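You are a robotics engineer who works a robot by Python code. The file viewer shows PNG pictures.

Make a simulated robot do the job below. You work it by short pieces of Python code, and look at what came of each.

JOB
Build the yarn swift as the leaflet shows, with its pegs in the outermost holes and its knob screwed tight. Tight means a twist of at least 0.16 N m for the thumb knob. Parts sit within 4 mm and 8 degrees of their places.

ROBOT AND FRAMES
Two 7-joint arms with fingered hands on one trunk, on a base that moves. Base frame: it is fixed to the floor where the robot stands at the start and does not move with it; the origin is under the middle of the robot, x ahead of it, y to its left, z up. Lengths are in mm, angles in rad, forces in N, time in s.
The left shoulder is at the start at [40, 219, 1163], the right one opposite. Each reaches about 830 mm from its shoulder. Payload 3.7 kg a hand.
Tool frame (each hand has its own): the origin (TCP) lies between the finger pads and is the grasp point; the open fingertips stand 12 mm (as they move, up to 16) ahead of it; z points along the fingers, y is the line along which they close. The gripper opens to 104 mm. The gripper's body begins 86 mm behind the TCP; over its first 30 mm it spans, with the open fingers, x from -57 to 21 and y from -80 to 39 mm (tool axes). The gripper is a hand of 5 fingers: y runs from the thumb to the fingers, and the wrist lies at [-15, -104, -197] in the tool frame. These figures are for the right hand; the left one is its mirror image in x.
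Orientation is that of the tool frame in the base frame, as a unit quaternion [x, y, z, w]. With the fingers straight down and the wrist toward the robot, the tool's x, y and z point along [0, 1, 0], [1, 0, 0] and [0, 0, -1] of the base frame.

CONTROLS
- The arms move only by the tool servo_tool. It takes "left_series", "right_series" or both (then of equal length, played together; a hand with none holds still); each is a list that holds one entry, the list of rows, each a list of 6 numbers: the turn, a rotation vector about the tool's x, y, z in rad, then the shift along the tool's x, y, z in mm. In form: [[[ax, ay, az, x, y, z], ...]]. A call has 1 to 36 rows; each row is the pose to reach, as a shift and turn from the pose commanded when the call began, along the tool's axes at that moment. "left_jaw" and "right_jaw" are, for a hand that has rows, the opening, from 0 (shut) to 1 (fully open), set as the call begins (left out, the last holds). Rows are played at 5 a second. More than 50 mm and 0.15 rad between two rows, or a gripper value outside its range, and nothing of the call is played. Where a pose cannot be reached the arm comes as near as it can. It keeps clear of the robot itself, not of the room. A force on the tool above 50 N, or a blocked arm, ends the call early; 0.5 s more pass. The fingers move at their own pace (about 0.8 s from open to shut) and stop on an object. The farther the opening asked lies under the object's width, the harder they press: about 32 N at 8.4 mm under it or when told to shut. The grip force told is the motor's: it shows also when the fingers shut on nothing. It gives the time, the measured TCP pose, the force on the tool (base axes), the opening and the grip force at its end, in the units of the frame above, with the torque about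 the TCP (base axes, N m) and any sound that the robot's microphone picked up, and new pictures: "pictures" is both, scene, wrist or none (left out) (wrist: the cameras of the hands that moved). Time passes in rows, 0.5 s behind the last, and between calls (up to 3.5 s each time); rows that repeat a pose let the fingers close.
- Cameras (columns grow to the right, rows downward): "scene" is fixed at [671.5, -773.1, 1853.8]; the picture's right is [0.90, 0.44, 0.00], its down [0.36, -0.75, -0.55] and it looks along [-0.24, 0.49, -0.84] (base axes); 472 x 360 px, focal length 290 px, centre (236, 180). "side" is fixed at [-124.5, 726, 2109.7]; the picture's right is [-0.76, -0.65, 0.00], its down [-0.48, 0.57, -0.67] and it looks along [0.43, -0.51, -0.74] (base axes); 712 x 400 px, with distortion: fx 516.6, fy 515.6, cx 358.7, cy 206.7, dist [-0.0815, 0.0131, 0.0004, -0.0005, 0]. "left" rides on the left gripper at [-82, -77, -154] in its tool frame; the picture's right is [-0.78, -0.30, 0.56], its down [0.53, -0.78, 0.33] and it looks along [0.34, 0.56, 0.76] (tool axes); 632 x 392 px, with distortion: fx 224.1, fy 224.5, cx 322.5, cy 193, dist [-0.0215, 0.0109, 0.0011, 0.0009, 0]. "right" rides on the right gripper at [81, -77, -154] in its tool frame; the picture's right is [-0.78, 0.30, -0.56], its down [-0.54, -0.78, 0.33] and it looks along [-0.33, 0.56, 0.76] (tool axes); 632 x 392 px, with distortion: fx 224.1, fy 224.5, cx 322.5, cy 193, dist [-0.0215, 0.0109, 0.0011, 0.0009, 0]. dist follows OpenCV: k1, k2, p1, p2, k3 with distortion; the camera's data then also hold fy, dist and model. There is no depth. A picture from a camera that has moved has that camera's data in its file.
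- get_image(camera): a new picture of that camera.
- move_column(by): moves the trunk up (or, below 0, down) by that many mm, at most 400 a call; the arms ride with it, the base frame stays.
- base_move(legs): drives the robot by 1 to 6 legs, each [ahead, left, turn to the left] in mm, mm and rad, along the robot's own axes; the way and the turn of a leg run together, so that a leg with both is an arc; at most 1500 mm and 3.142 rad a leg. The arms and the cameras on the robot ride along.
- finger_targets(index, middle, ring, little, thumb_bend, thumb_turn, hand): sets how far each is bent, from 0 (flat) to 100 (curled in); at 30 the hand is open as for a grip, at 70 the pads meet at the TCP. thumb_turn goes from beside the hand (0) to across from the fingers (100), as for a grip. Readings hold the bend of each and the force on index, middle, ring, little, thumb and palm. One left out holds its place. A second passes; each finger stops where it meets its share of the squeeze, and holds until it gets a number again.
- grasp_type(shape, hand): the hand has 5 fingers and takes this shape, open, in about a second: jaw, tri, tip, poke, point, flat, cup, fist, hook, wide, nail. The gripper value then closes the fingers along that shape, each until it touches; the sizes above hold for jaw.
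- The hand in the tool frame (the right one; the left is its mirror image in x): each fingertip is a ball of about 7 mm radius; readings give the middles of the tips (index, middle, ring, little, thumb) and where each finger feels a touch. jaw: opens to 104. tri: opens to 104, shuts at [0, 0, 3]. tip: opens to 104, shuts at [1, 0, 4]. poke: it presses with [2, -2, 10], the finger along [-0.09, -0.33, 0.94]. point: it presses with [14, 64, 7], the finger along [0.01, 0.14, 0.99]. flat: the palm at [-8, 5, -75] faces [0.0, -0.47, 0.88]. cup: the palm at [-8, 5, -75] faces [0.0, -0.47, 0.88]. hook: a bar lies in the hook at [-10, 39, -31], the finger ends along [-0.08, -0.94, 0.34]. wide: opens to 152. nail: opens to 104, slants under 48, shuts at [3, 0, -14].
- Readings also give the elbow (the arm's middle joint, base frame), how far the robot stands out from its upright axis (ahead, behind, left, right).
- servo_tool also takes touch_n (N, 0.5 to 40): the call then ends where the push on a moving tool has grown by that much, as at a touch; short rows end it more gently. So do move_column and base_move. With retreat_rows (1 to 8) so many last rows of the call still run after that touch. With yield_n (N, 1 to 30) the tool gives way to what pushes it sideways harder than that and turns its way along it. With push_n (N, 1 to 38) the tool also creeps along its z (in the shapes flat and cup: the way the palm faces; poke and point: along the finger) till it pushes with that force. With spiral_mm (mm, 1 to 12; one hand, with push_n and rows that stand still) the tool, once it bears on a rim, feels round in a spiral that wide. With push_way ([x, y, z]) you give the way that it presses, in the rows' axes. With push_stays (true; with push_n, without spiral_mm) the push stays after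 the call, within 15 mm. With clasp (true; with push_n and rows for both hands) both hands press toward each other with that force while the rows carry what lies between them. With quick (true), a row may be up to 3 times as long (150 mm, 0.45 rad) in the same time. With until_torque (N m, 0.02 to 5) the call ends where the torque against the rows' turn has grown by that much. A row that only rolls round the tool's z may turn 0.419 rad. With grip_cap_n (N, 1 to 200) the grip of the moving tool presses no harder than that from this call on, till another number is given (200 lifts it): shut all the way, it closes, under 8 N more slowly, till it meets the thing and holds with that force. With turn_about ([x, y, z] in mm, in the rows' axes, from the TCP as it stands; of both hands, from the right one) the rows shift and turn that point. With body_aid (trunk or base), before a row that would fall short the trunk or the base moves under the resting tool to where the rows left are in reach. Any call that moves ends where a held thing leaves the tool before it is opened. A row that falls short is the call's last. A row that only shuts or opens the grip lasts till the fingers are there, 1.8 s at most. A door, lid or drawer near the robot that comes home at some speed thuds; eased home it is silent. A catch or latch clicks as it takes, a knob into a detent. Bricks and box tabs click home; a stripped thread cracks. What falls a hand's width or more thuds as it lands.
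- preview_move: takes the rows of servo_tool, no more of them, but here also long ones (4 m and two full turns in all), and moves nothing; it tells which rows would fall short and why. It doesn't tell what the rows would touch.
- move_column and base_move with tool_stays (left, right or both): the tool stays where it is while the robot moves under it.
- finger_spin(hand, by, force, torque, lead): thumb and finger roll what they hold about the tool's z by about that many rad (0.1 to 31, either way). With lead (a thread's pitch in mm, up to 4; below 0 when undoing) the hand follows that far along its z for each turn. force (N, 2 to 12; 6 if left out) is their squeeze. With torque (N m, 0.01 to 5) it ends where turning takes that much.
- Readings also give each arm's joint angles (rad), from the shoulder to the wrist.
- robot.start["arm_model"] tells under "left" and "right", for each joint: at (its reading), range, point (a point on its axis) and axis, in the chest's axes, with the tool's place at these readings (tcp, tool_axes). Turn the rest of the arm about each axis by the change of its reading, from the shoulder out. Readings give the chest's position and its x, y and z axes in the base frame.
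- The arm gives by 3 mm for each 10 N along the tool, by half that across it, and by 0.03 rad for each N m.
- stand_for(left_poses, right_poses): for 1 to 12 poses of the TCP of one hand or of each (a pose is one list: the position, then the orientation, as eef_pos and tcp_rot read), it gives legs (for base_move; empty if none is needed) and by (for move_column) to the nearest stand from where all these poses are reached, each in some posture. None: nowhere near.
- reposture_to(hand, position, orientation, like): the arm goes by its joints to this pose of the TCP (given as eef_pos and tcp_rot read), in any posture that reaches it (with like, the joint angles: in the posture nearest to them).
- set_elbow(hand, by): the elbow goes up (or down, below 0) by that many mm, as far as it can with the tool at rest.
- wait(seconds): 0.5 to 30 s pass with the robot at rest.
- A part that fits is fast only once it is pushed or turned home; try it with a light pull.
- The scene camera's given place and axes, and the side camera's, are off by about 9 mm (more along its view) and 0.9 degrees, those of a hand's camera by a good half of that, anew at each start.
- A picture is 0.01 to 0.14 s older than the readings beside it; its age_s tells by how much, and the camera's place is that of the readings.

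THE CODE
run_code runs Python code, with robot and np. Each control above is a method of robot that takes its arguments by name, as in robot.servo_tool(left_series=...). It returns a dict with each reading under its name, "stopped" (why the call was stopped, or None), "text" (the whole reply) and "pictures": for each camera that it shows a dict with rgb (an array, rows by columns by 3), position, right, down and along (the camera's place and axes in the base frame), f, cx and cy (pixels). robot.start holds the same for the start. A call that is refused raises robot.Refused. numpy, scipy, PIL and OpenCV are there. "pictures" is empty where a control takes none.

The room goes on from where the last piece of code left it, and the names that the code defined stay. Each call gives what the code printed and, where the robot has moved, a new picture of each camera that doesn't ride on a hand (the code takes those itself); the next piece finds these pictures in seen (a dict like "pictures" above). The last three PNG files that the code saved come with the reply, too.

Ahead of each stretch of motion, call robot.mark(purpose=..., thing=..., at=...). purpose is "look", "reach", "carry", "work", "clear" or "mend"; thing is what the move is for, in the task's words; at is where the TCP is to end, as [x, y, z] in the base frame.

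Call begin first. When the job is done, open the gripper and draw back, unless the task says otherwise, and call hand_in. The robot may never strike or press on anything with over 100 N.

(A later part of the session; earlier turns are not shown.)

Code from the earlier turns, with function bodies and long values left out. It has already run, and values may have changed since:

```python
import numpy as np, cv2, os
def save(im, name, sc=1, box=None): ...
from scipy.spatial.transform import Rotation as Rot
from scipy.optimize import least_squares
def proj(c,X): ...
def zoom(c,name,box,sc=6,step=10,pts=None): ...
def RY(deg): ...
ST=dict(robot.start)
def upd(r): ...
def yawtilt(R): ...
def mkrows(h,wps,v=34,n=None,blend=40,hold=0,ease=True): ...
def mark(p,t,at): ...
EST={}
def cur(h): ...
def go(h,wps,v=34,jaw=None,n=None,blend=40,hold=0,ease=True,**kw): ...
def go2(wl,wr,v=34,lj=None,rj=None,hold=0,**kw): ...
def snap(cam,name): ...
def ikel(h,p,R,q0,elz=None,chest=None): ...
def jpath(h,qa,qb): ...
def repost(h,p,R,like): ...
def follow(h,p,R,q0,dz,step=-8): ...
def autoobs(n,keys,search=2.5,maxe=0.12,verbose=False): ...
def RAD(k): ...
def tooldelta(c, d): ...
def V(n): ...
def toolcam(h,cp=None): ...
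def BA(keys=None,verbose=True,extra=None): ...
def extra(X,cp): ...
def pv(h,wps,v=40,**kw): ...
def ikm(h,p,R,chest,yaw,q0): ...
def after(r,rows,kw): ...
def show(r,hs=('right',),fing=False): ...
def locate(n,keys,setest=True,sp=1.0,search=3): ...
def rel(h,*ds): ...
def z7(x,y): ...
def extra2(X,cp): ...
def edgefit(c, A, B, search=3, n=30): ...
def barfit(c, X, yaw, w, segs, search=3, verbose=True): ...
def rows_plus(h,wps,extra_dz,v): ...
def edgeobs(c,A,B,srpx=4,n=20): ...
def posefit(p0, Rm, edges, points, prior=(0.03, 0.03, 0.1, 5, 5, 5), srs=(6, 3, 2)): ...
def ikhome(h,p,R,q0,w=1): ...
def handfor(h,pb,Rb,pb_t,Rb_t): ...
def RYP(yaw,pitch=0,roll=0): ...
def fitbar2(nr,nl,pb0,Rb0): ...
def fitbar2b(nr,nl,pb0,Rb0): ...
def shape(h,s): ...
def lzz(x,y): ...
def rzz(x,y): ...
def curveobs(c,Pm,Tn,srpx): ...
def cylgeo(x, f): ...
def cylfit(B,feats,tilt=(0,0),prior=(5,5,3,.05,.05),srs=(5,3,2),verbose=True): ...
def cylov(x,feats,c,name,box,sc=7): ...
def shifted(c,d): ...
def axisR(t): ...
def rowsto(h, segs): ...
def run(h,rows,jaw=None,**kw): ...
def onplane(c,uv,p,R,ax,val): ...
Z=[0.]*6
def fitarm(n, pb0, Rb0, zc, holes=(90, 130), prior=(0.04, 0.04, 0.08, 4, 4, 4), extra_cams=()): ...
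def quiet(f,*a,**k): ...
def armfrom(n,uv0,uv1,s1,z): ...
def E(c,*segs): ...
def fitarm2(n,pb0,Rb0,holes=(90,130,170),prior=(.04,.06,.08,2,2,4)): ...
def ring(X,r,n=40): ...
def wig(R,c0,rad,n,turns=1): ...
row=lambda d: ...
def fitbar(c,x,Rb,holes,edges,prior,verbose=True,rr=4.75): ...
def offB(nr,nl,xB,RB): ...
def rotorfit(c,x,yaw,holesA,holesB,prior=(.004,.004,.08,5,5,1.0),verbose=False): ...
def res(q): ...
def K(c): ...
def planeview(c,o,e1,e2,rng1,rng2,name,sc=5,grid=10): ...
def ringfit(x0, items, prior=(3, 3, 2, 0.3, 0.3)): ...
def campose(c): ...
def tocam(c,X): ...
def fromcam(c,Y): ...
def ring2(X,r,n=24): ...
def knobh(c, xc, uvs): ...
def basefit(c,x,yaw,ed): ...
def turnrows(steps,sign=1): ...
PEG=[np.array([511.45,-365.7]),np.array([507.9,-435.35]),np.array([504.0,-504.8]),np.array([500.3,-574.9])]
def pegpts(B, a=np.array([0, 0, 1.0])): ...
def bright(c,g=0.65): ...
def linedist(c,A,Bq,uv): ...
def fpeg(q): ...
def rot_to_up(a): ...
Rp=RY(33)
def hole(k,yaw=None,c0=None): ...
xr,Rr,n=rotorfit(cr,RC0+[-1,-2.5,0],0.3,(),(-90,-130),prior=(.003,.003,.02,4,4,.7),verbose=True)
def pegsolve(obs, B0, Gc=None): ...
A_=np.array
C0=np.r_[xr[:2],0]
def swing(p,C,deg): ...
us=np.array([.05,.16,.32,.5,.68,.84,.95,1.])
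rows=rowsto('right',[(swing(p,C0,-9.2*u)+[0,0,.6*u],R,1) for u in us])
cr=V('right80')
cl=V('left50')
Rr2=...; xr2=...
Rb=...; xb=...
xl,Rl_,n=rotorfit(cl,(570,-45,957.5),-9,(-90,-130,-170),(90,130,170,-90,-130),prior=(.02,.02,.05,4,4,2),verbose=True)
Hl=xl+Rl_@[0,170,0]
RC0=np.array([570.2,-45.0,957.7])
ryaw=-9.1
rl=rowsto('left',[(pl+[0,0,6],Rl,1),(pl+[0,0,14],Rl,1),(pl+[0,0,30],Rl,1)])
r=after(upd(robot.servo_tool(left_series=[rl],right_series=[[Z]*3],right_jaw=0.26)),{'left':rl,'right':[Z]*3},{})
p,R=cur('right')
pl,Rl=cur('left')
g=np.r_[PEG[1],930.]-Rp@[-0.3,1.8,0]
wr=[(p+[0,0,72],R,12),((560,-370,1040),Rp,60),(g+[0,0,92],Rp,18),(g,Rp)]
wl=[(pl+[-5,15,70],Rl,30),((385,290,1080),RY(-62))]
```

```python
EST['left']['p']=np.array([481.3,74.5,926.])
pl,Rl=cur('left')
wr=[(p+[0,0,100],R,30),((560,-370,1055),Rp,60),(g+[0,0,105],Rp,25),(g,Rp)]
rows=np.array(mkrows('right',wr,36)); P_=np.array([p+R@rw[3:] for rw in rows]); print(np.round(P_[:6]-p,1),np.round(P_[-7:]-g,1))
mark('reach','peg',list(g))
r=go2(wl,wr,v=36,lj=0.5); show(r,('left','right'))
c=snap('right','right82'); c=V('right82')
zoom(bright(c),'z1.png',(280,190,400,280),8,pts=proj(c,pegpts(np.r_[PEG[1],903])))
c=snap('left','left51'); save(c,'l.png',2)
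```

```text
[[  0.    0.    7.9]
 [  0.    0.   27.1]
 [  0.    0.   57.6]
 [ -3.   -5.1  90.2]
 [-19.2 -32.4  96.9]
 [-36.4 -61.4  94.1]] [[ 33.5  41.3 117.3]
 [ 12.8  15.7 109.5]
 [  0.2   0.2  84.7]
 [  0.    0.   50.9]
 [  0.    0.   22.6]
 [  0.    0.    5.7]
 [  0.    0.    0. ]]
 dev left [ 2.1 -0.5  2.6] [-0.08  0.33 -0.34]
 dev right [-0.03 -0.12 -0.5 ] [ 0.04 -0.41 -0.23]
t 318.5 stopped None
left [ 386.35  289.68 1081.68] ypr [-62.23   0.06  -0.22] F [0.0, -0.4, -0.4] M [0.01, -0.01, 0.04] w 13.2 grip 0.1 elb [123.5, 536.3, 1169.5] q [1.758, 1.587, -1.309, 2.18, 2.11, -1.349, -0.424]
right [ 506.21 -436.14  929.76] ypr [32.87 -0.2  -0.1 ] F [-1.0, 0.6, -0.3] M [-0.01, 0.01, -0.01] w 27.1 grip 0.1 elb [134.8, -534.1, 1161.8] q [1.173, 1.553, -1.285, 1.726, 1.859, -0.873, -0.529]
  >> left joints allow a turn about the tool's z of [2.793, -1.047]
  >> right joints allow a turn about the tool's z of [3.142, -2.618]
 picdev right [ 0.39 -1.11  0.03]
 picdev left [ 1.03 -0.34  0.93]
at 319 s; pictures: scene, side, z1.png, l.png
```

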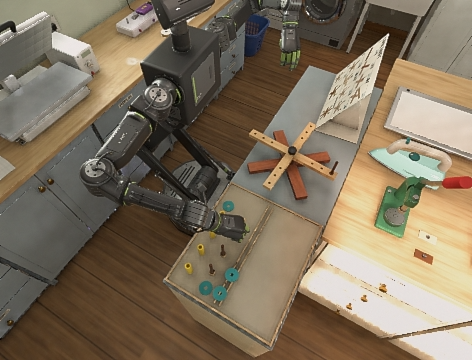

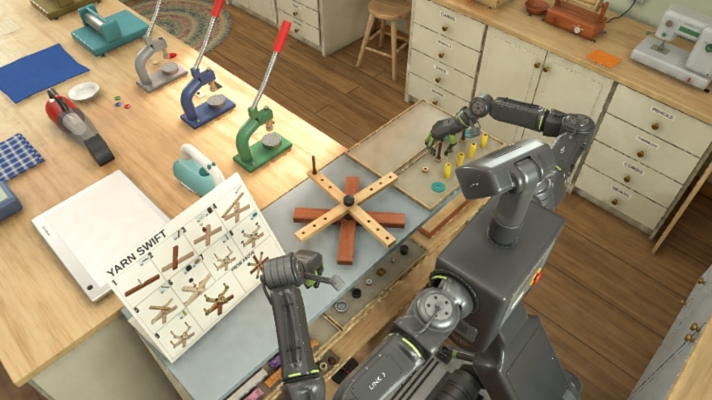

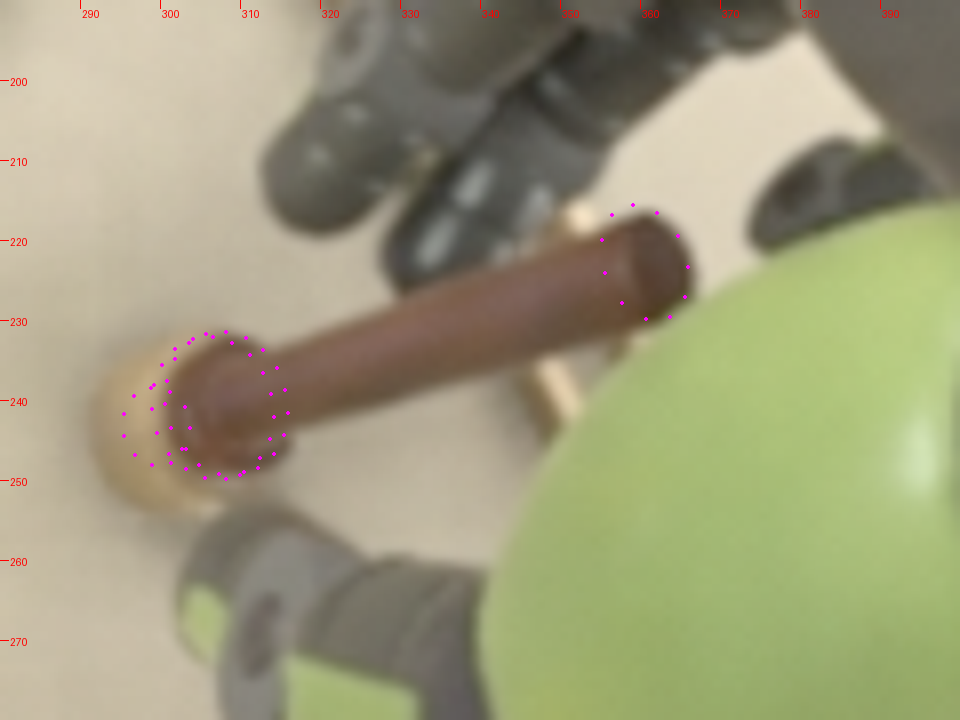

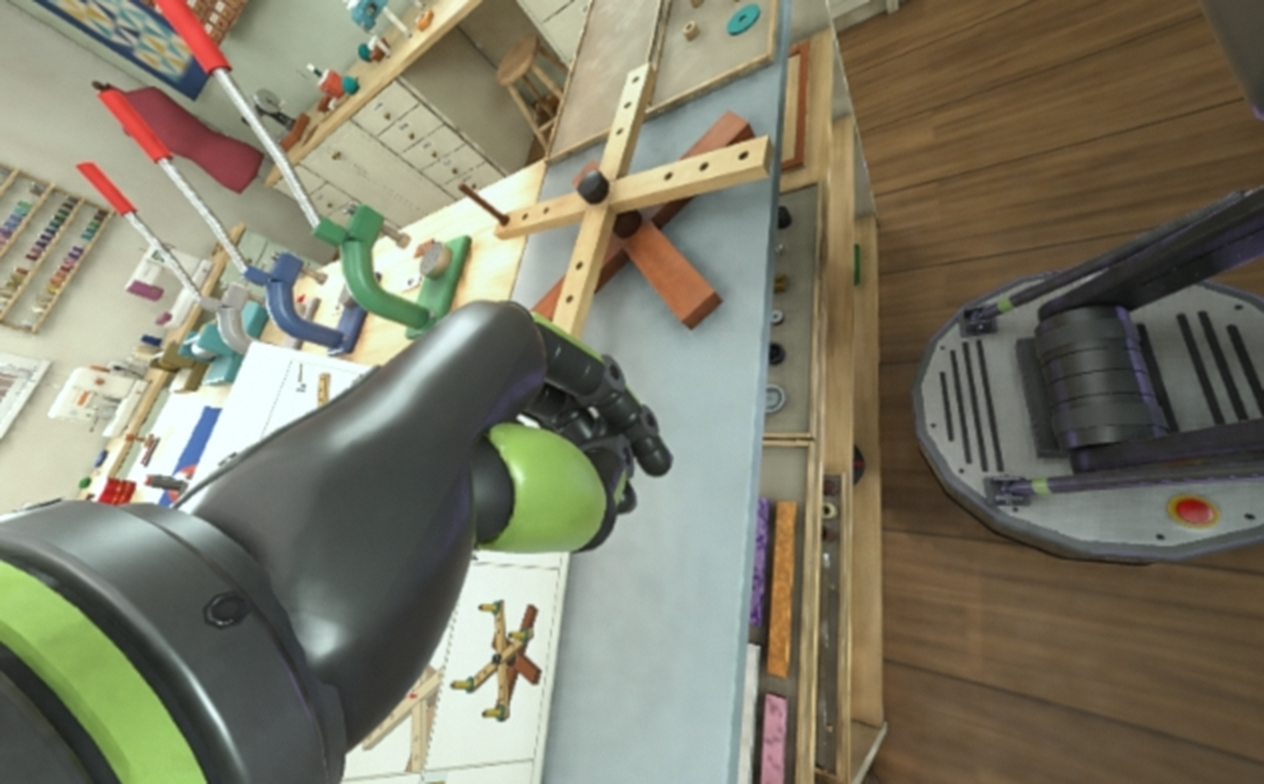

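```python
print(ST['left_fingertips'],ST['left_bend'],ST['left_finger forces'])
r=run('right',[Z]*5,jaw=0.013,grip_cap_n=3); show(r,fing=True)
print(ST['left_width'],ST['left_fingertips'],ST['left_bend'])
c=snap('right','right83'); c=V('right83')
zoom(bright(c),'z1.png',(280,190,400,280),8,pts=proj(c,pegpts(np.r_[PEG[1],903])))
```

```text
[[-5.6, 2.3, -0.4], [9.6, -7.2, -10.9], [26.6, 33.5, 0.1], [42.9, 36.0, -11.9], [1.0, 20.3, -14.7]] [72.0, 78.0, 50.0, 50.0, 83.0, 100.0] [0.0, 0.0, 0.0, 0.0, 0.0, 0.0]
 dev right [-0.14  0.2  -0.27] [-0.01 -0.13 -0.07]
t 323.4 stopped None
right [ 506.3  -436.45  929.7 ] ypr [32.82 -0.29 -0.13] F [0.5, -0.1, 0.6] M [0.0, -0.02, -0.02] w 2.4 grip 3.5 elb [134.8, -534.1, 1161.8] q [1.173, 1.553, -1.285, 1.726, 1.859, -0.873, -0.529]
  tips [[8.1, 8.0, 3.7], [-9.5, 6.1, 4.3], [-24.8, -7.2, -59.6], [-36.1, -6.0, -66.8], [0.7, -10.2, 3.1]] ff [1.2, 1.6, 0.0, 0.1, 2.4, 0.0] touch [[4.7, 4.5, 3.8], [-3.9, 3.2, 4.2], None, None, [1.4, -2.4, 2.1]]
  >> right_mean force [0.0, -0.03, 0.17]
  >> right joints allow a turn about the tool's z of [3.142, -2.618]
13.2 [[-5.6, 2.3, -0.4], [9.6, -7.2, -10.9], [26.6, 33.5, 0.1], [42.9, 36.0, -11.9], [0.4, 19.5, -13.7]] [73.0, 78.0, 50.0, 50.0, 83.0, 100.0]
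 picdev right [ 0.4  -0.92 -0.  ]
at 324 s; pictures: scene, side, z1.png
```

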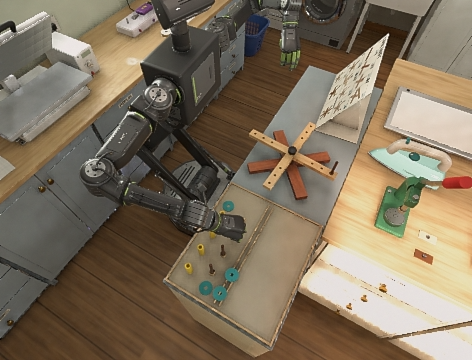

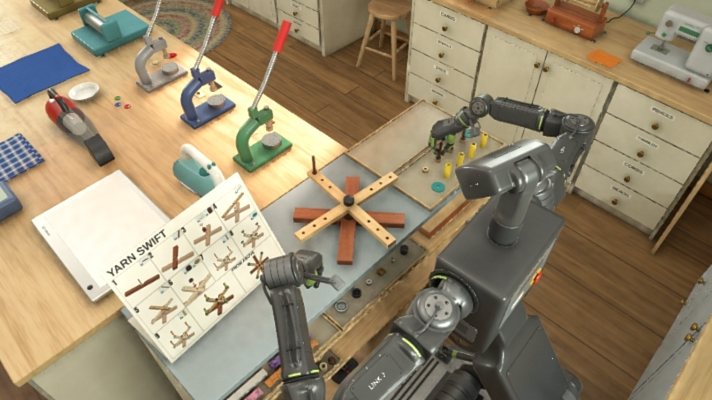

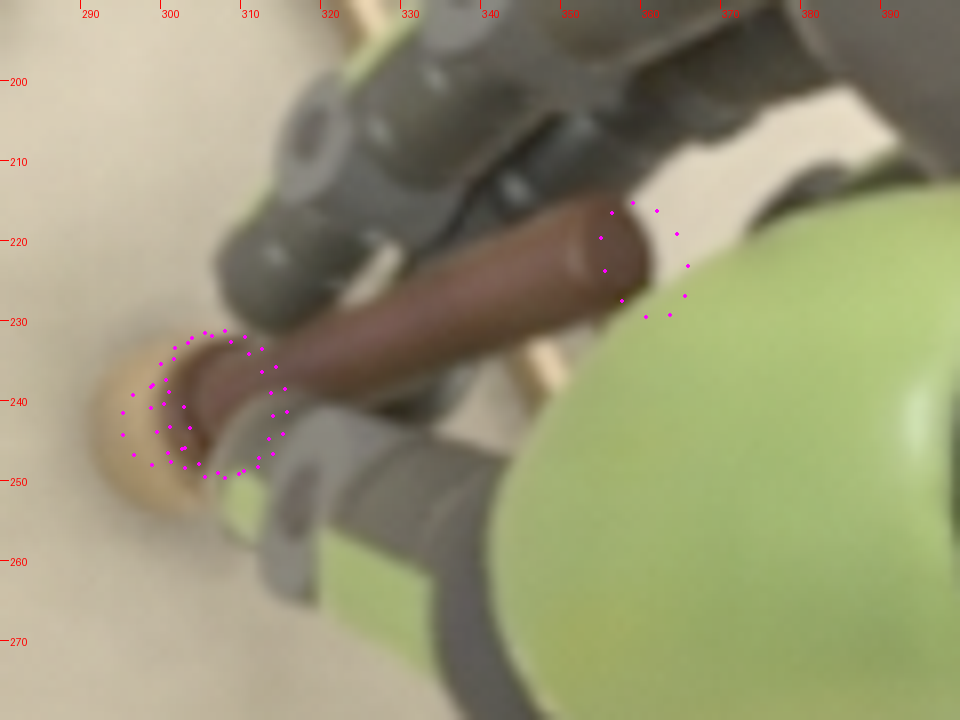

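```python
mark('mend','left hand',list(cur('left')[0]))
r=upd(robot.finger_targets(hand='left',index=10,middle=10,thumb_bend=10)); print(r['clock'],ST['left_width'],ST['left_fingertips'],ST['left_bend'],ST['left_finger forces'])
print(ST['right_fingertips'],ST['right_finger forces'])
c=snap('left','left52'); zoom(bright(c),'z1.png',(220,130,380,300),6)
```

```text
325.1 6.6 [[-6.1, 4.1, 1.6], [10.0, -6.8, -9.0], [26.6, 33.5, 0.1], [42.9, 36.0, -11.9], [0.9, 19.8, -12.5]] [72.0, 77.0, 50.0, 50.0, 85.0, 100.0] [0.0, 0.0, 0.0, 0.1, 0.1, 0.1]
[[8.1, 8.0, 3.7], [-9.5, 6.1, 4.3], [-25.4, -6.3, -61.0], [-37.6, -7.5, -65.7], [1.1, -9.7, 3.1]] [1.7, 1.4, 0.0, 0.0, 2.5, 0.0]
 picdev left [ 0.65 -0.32  0.59]
at 325 s; pictures: scene, side, z1.png
```

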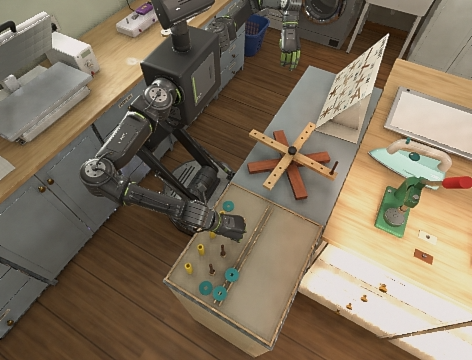

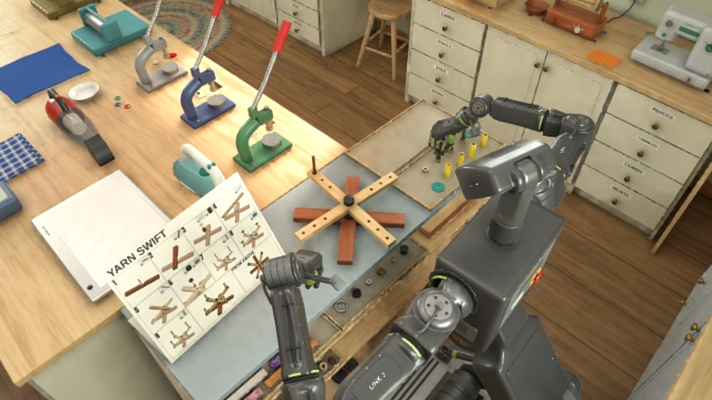

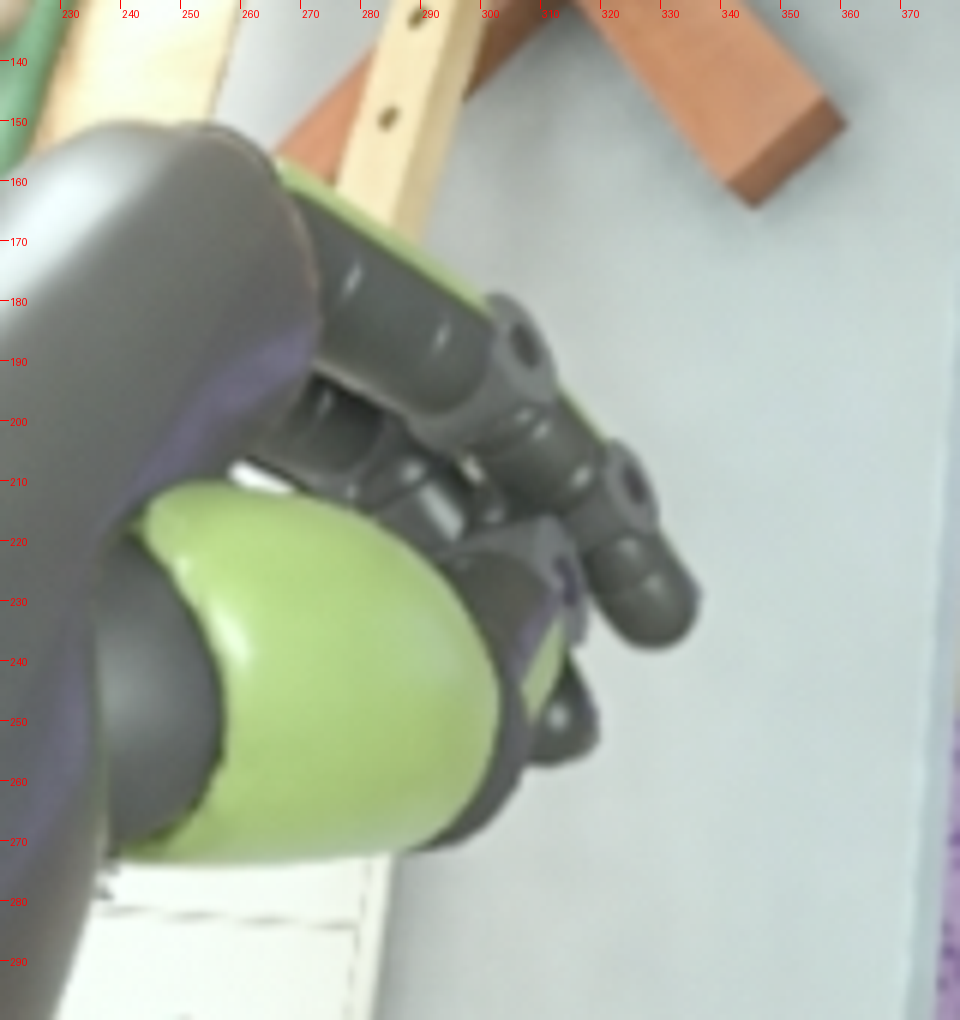

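```python
r=upd(robot.finger_targets(hand='left',index=85,middle=10,thumb_bend=40,thumb_turn=70)); print(r['clock'],ST['left_width'],ST['left_fingertips'],ST['left_bend'],ST['left_finger forces'])
print(ST['right_fingertips'],ST['right_finger forces'])
c=snap('left','left53'); zoom(bright(c),'z1.png',(220,130,380,300),5)
```

```text
326.4 2.2 [[-5.5, -12.1, -10.4], [9.9, 31.8, 9.5], [26.6, 33.5, 0.1], [42.9, 36.0, -11.9], [3.2, 0.7, -4.2]] [79.0, 47.0, 50.0, 50.0, 81.0, 100.0] [0.0, 0.0, 0.0, 0.0, 0.1, 0.0]
[[8.1, 8.0, 3.7], [-9.5, 6.1, 4.3], [-25.4, -6.3, -61.0], [-37.6, -7.5, -65.7], [1.1, -9.7, 3.1]] [1.6, 1.3, 0.1, 0.1, 2.5, 0.1]
at 326 s; pictures: scene, side, z1.png
```

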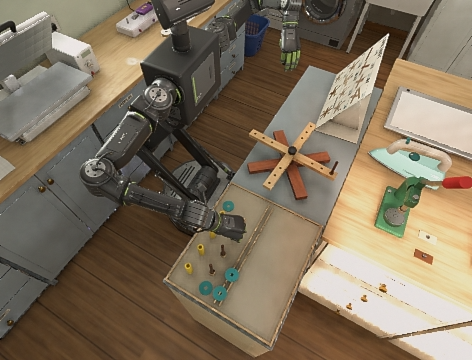

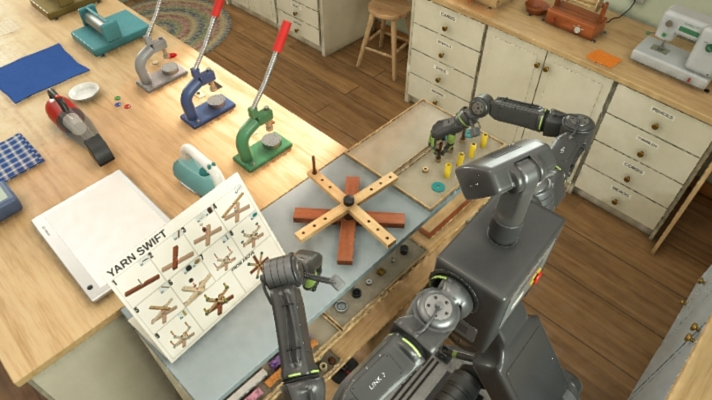

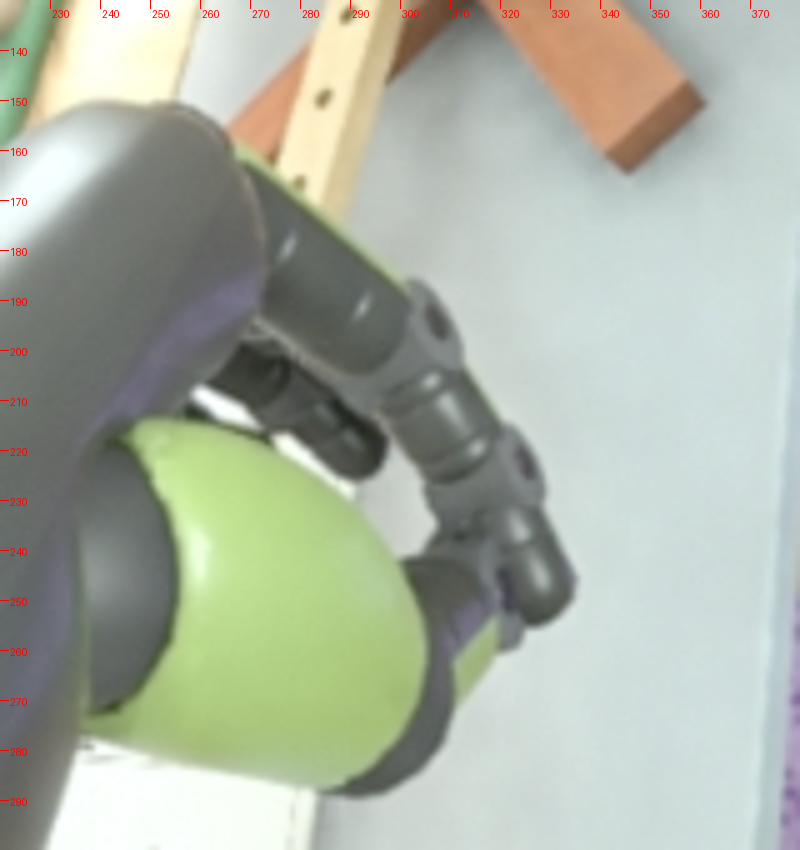

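```python
def two(rl,rr,lj=None,rj=None,**kw):
    a={}
    if lj is not None:a['left_jaw']=float(lj)
    if rj is not None:a['right_jaw']=float(rj)
    return after(upd(robot.servo_tool(left_series=[rl],right_series=[rr],**a,**kw)),{'left':rl,'right':rr},kw)
mark('carry','peg',list(hole('A+')+[0,0,27]))
p,R=cur('right')
rr=rowsto('right',[(p+[0,0,3],R,1),(p+[0,0,9],R,1),(p+[0,0,17],R,1),(p+[0,0,26],R,1)])
r=two([Z]*4,rr,lj=0.7); show(r,('left','right'),fing=True)
c=snap('right','right84'); c=V('right84'); p2,R2=cur('right')
zoom(bright(c),'z1.png',(280,190,400,280),8,pts=proj(c,pegpts(np.r_[PEG[1],903]+p2-p)))
stubT=np.array([0,1.2,40.1])
h1=hole('A+')+[0,0,6]-Rp@stubT
wps=[(p2+[0,0,45],Rp,20),((560,-250,1035),Rp,60),(h1+[-3,-16,24],Rp,14),(h1,Rp)]
print(h1,rows_plus('right',wps,20,38))
```

```text
dev left [0.16 0.15 0.39] [-0.07  0.09 -0.03]
 dev right [-0.09  1.94 -1.5 ] [-0.02 -0.08 -0.05]
t 327.6 stopped None
left [ 386.98  289.49 1082.3 ] ypr [-62.32   0.09  -0.25] F [-0.8, 0.4, 0.3] M [0.03, -0.01, -0.02] w 71.0 grip 0.0 elb [123.5, 536.3, 1169.5] q [1.758, 1.587, -1.309, 2.18, 2.11, -1.349, -0.424]
  tips [[-5.6, 43.8, 3.8], [11.3, 43.1, 4.4], [27.5, 43.9, 1.3], [43.1, 46.4, -13.5], [0.8, -44.6, 3.0]] ff [0.0, 0.1, 0.0, 0.1, 0.0, 0.1] touch None
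right [ 506.37 -436.27  955.41] ypr [32.8  -0.33 -0.15] F [-0.2, 0.1, -0.2] M [0.0, -0.01, -0.03] w 2.3 grip 2.9 elb [133.8, -534.7, 1162.3] q [1.206, 1.56, -1.241, 1.738, 1.854, -0.942, -0.496]
  tips [[8.1, 8.0, 3.7], [-9.5, 6.1, 4.3], [-25.4, -6.3, -61.0], [-37.6, -7.5, -65.7], [1.1, -9.7, 3.1]] ff [1.6, 1.4, 0.1, 0.1, 2.5, 0.1] touch [[5.3, 5.0, 4.2], [-4.1, 3.9, 4.2], None, None, [1.1, -2.7, 3.2]]
  >> left joints allow a turn about the tool's z of [2.793, -1.047]
  >> right joints allow a turn about the tool's z of [3.142, -2.618]
 picdev right [-1.05  0.44 -1.08]
[ 596.08  122.21 1003.8 ] ('every row is in reach', 20)
at 328 s; pictures: scene, side, z1.png
```

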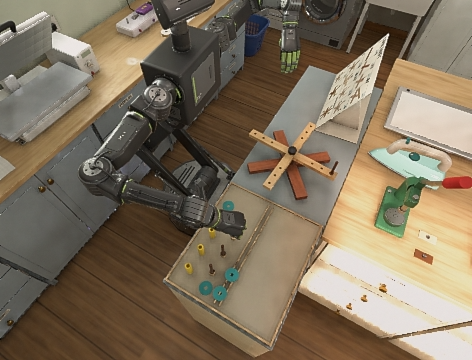

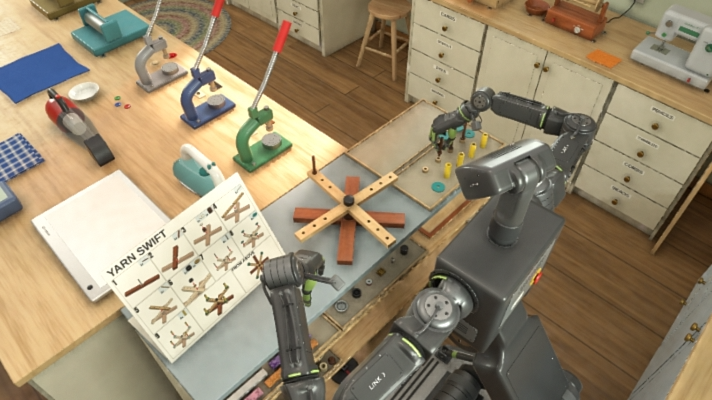

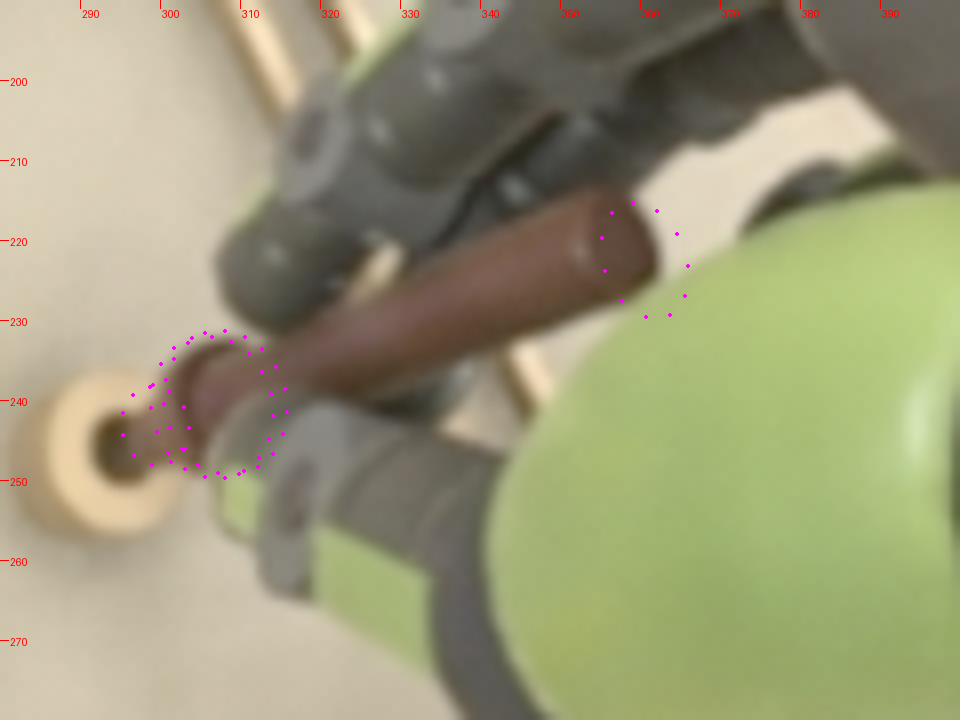

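```python
wps=[(p2+[0,0,45],Rp,20),((560,-250,1042),Rp,60),(h1+[-3,-16,28],Rp,16),(h1,Rp)]
r=go('right',wps,v=38); show(r,fing=True)
cr=snap('right','right85'); cl=snap('left','left54'); cr=V('right85'); cl=V('left54')
p,R=cur('right'); Bq=p+R@stubT+[0,0,13.3]
zoom(bright(cr),'z1.png',(270,200,380,270),10,pts=proj(cr,np.vstack([pegpts(Bq),ring(hole('A+'),4.75,12)])))
save(cr,'r.png',2); m=proj(cl,Bq)[0]; zoom(bright(cl),'z2.png',(m[0]-50,m[1]-50,m[0]+40,m[1]+25),10,pts=proj(cl,pegpts(Bq)))
```

```text
dev right [-1.38  0.69 -1.4 ] [-0.2   0.11 -0.23]
t 332.5 stopped None
right [ 595.4   122.55 1003.11] ypr [32.87  0.11 -0.06] F [0.5, 0.4, 0.1] M [0.0, -0.03, 0.04] w 2.1 grip 2.9 elb [426.0, -226.7, 1166.4] q [1.576, 0.086, -1.443, 1.429, 1.098, -1.236, 0.819]
  tips [[8.1, 8.0, 3.7], [-9.5, 6.1, 4.3], [-25.4, -6.3, -61.0], [-37.6, -7.5, -65.7], [0.9, -9.3, 3.0]] ff [1.6, 1.6, 0.1, 0.1, 2.3, 0.0] touch [[4.1, 4.7, 3.9], [-4.4, 2.8, 4.3], None, None, [1.0, -2.9, 3.3]]
  >> right joints allow a turn about the tool's z of [1.396, -1.396]
 picdev right [-1.08  0.69 -0.21]
 picdev left [ 1.1  -0.04 -0.69]
at 333 s; pictures: scene, side, z1.png, r.png, z2.png
```

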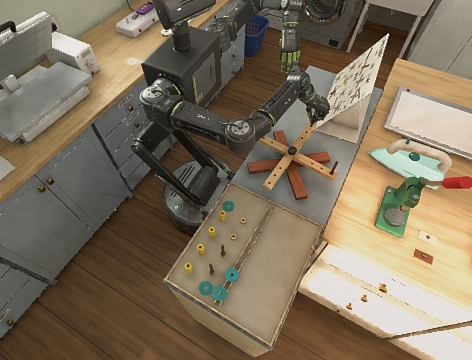

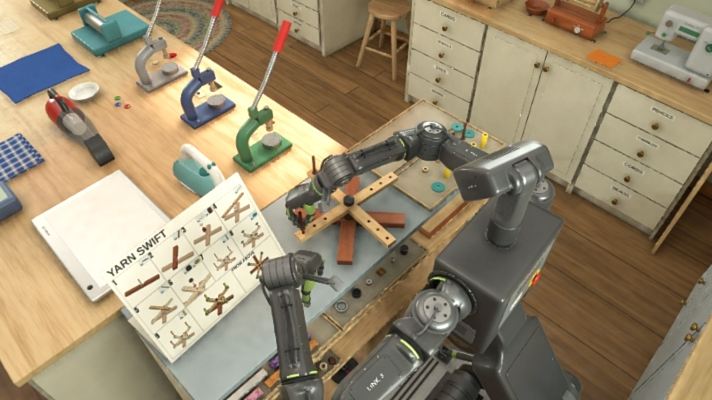

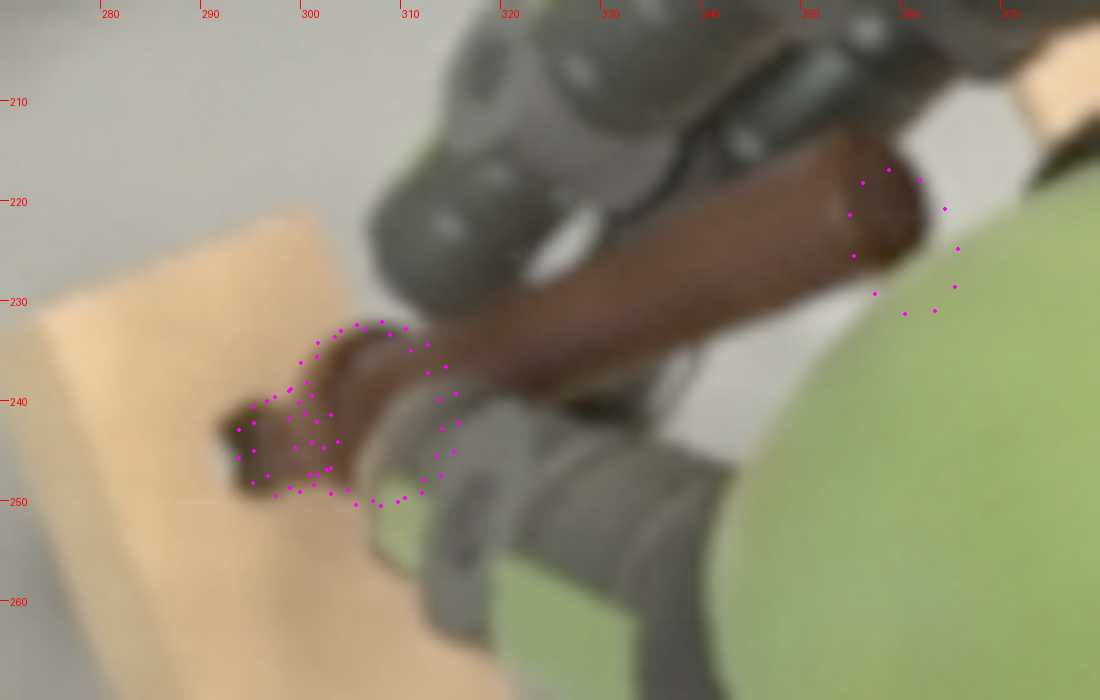

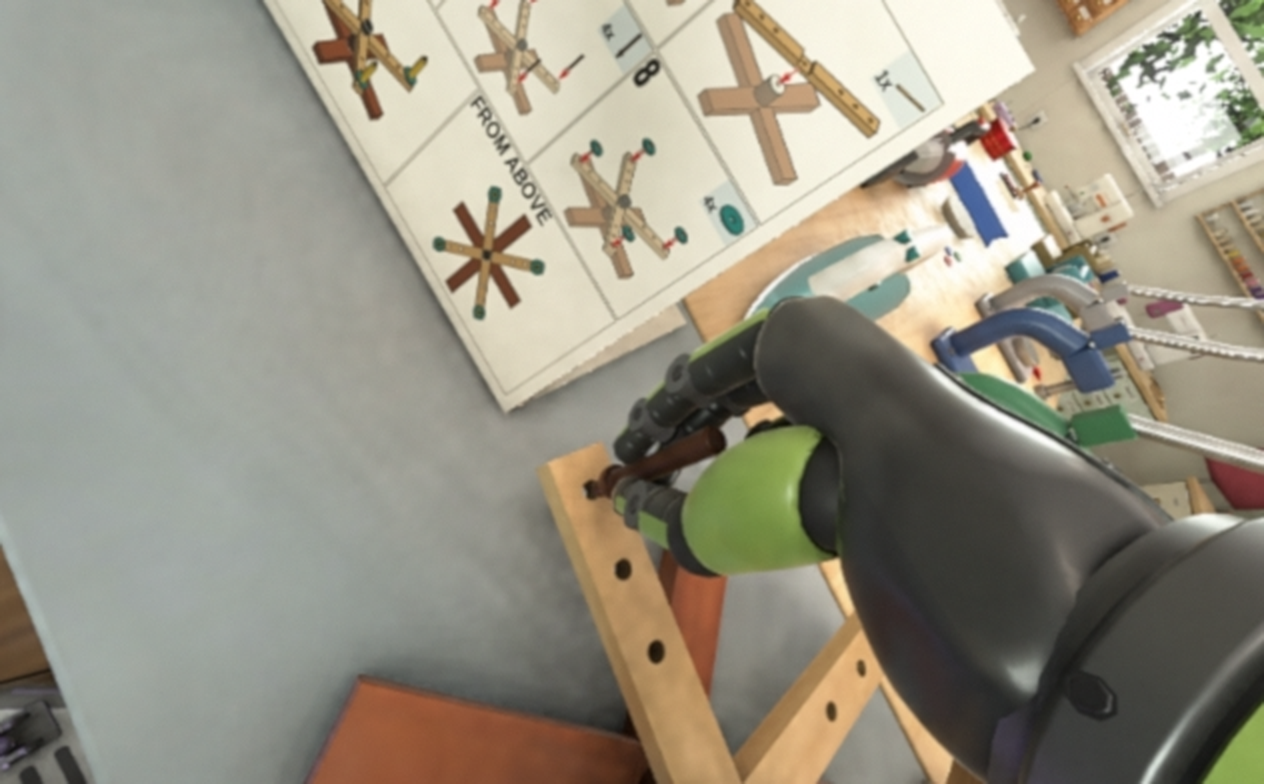

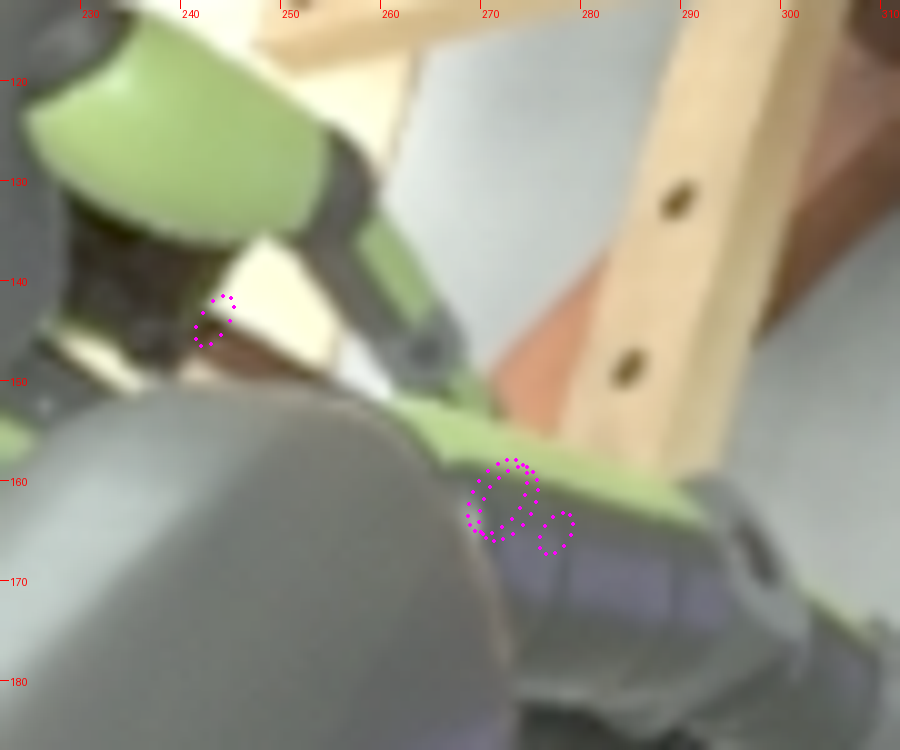

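```python
def armend(c,k,verbose=True):
    yw=ryaw+{'A+':0,'B+':-90,'A-':180,'B-':90}[k]
    x,Rb=fitbar(c,RC0.copy(),RY(yw),(90,130),[((70,16,0),(160,16,0)),((70,-16,0),(160,-16,0))],(.01,.008,.04,3,3,1.0),verbose)
    return x+Rb@[170,0,0],x,Rb
def pegfit(c,BzT=26.8,G=(0.8,1.9,3.3),x0=None):
    p,R=cur('right'); Gw=p+R@np.array(G)
    x=np.r_[p+R@[0.2,1.4,BzT],0,0] if x0 is None else np.array(x0,float)
    feats=[('sil',c,38,66,4.9,1),('sil',c,38,62,4.9,-1),('arc',c,70.3,4.7,140,230),('arc',c,0.3,7.9,-75,-10),('arc',c,2.8,7.9,-120,-75)]
    for sr in (5,3,2):
        ob=[curveobs(f[1],*cylgeo(x,f),sr) for f in feats]
        def f_(x):
            a=np.r_[x[3:],1.]; a/=np.linalg.norm(a); w=Gw-x[:3]; ax=w@a
            o=[((proj(f[1],cylgeo(x,f)[0])-uv)*nn).sum(1)[ok]/0.7 for f,(ok,uv,nn) in zip(feats,ob)]
            return np.concatenate(o+[(w-a*ax)/0.5,[(ax-(BzT-G[2]))/0.3]])
        x=least_squares(f_,x,x_scale=[1,1,1,.02,.02],loss='cauchy',f_scale=1).x
    a=np.r_[x[3:],1.]; return x[:3],a/np.linalg.norm(a),feats,x
H,xa,Ra=armend(cr,'A+'); print(H,xa,yawtilt(Ra))
obs=[(cr,71,A_([358.3,220]),.5,'p'),(cr,40,A_([330,231.3]),.4,'l'),(cr,55,A_([345,224.8]),.4,'l'),(cr,1.5,A_([307.5,240.8]),.7,'p'),(cr,-13,A_([299,244.3]),1.,'p')]
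BP,aP,e=pegsolve(obs,Bq,(p+R@[0.6,1.7,3.3],.7)); print(BP,aP,e,'stub-hole',BP-13*aP-H)
B2,a2,feats,xx=pegfit(cr); print(B2,a2,'stub-hole',B2-13*a2-H)
zoom(bright(cr),'z1.png',(270,200,380,270),10,pts=proj(cr,np.vstack([cylgeo(xx,f)[0] for f in feats]+[ring(H,4.75,12),ring(B2-13*a2,3.8,8)])))
```

```text
e [70. 16.  0.] [160.  16.   0.] 20 -0.07 0.1
  e [ 70. -16.   0.] [160. -16.   0.] 20 -0.02 0.11
  p (90, 0, 0) [0.   0.01]
  p (130, 0, 0) [ 0.02 -0.02]
[594.82 123.76 957.59] [570.28 -44.46 957.64] [-8.3  -0.13 -0.02]
[596.03 123.81 976.01] [0.01 0.04 1.  ] [-0.2 -0.7 -0.2 -0.8 -0.5  0.2  0.7 -0.3  0.   0.1 -0.2 -0.1 -0.8  0. ] stub-hole [ 1.12 -0.48  5.43]
[596.6  123.01 976.4 ] [-0.    0.06  1.  ] stub-hole [ 1.83 -1.48  5.83]
at 333 s; pictures: z1.png
```

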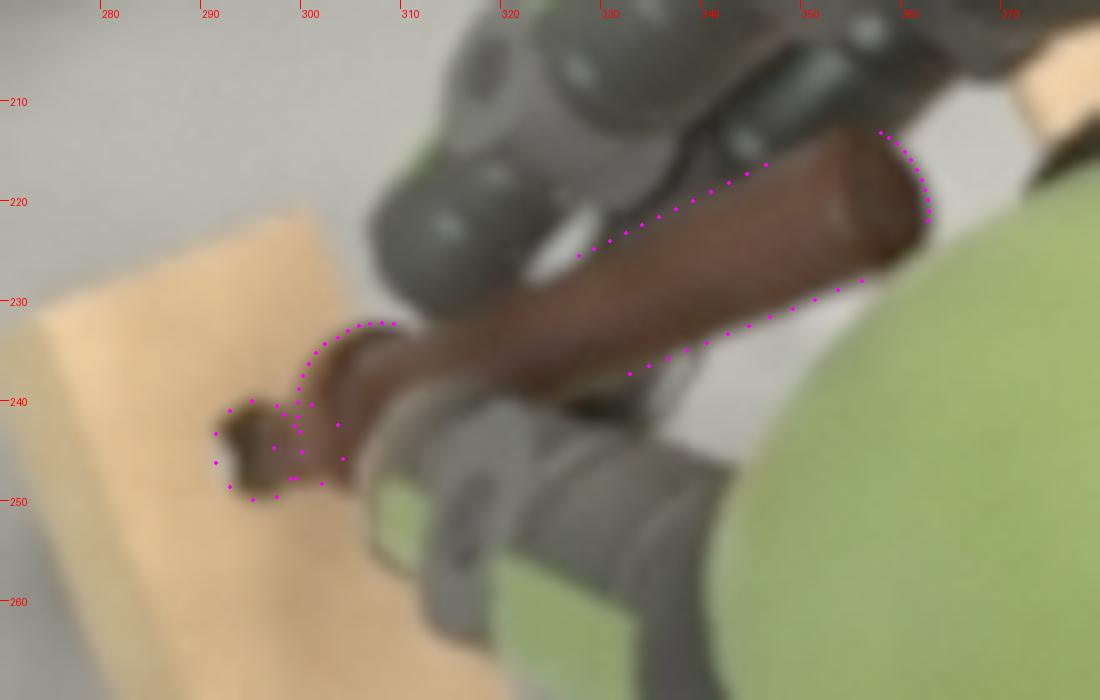

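```python
def insertpeg(B,a,H,over=0.8):
    p,R=cur('right'); Rd=rot_to_up(a); e=B-13*a; et=H+[0,0,3.0]
    p1=et+Rd@(p-e); R1=Rd@R
    return run('right',rowsto('right',[(p1,R1,2),(p1+[0,0,-16-over],R1,5)]),touch_n=2.5)
Bm=0.65*BP+0.35*B2; am=0.65*aP+0.35*a2; am/=np.linalg.norm(am)
r=insertpeg(Bm,am,H); show(r,fing=True)
cr=snap('right','right86'); cr=V('right86')
zoom(bright(cr),'z1.png',(270,200,380,270),10,pts=proj(cr,pegpts(H)))
```

```text
dev right [ 1.56 -0.68  0.88] [-0.1   0.25  0.53]
t 334.2 stopped None
right [593.95 121.6  983.85] ypr [33.01 -1.4   2.06] F [-0.5, 0.1, 0.4] M [-0.01, -0.01, -0.03] w 2.1 grip 3.1 elb [425.1, -238.9, 1149.6] q [1.522, 0.117, -1.449, 1.461, 1.056, -1.178, 0.834]
  tips [[8.1, 8.0, 3.7], [-9.5, 6.1, 4.3], [-25.4, -6.3, -61.0], [-37.6, -7.5, -65.7], [0.9, -9.3, 3.0]] ff [1.6, 1.5, 0.0, 0.1, 2.4, 0.1] touch [[3.6, 5.0, 4.7], [-4.0, 3.4, 3.7], None, None, [1.5, -2.9, 3.6]]
  >> right joints allow a turn about the tool's z of [1.396, -1.571]
 picdev right [0.07 0.16 0.56]
at 334 s; pictures: scene, side, z1.png
```

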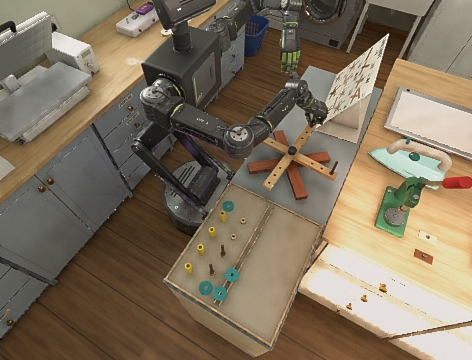

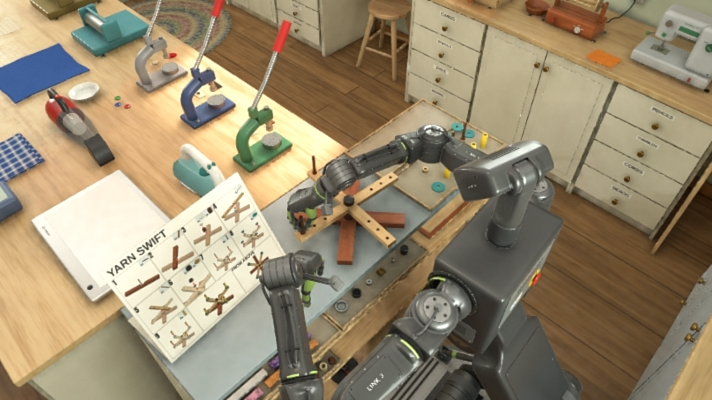

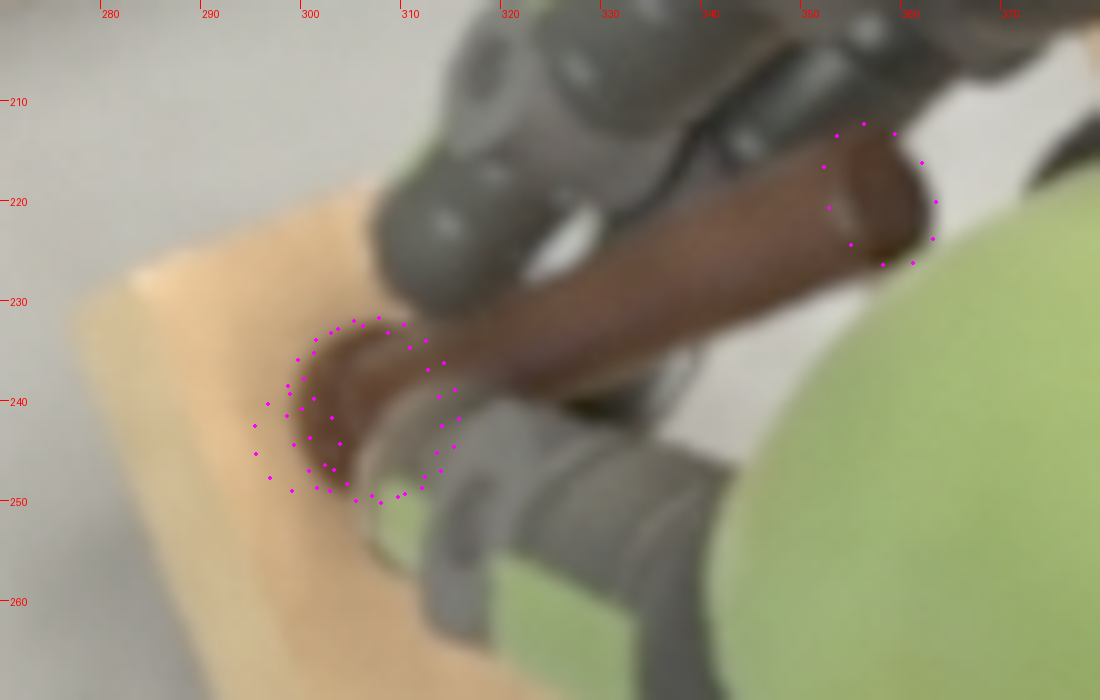

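```python
ryaw=-8.6; RC0=np.array([570.2,-44.7,957.6])
p,R=cur('right')
mark('clear','peg',list(p+[0,0,65]))
r=run('right',[Z]*2,jaw=0.26); show(r)
c=snap('right','right87'); zoom(bright(V('right87')),'z2.png',(270,200,380,270),7)
p,R=cur('right')
g=np.r_[PEG[2],930.]-Rp@[-0.3,1.8,0]
wr=[(p+[0,0,100],R,30),((515,-430,1055),Rp,60),(g+[0,0,105],Rp,25),(g,Rp)]
hB=hole('B-')+[0,0,6]-Rp@stubT
chain=wr+[(g+[0,0,80],Rp,5),((470,-250,1035),Rp,60),(hB+[0,-16,28],Rp,16),(hB-[0,0,20],Rp)]
print(pv('right',chain,n=36,ease=False))
```

```text
dev right [ 1.33 -0.74  0.83] [0.03 0.1  0.3 ]
t 335.6 stopped None
right [594.22 121.5  984.12] ypr [33.13 -1.37  2.08] F [0.3, 1.2, 0.1] M [-0.02, 0.01, -0.01] w 25.7 grip 0.0 elb [425.1, -238.9, 1149.6] q [1.524, 0.119, -1.449, 1.463, 1.056, -1.178, 0.836]
  >> right_mean force [0.03, -0.18, 0.07]
  >> right joints allow a turn about the tool's z of [1.396, -1.571]
 picdev right [-0.    0.03  0.55]
every row is in reach
at 336 s; pictures: scene, side, z2.png
```

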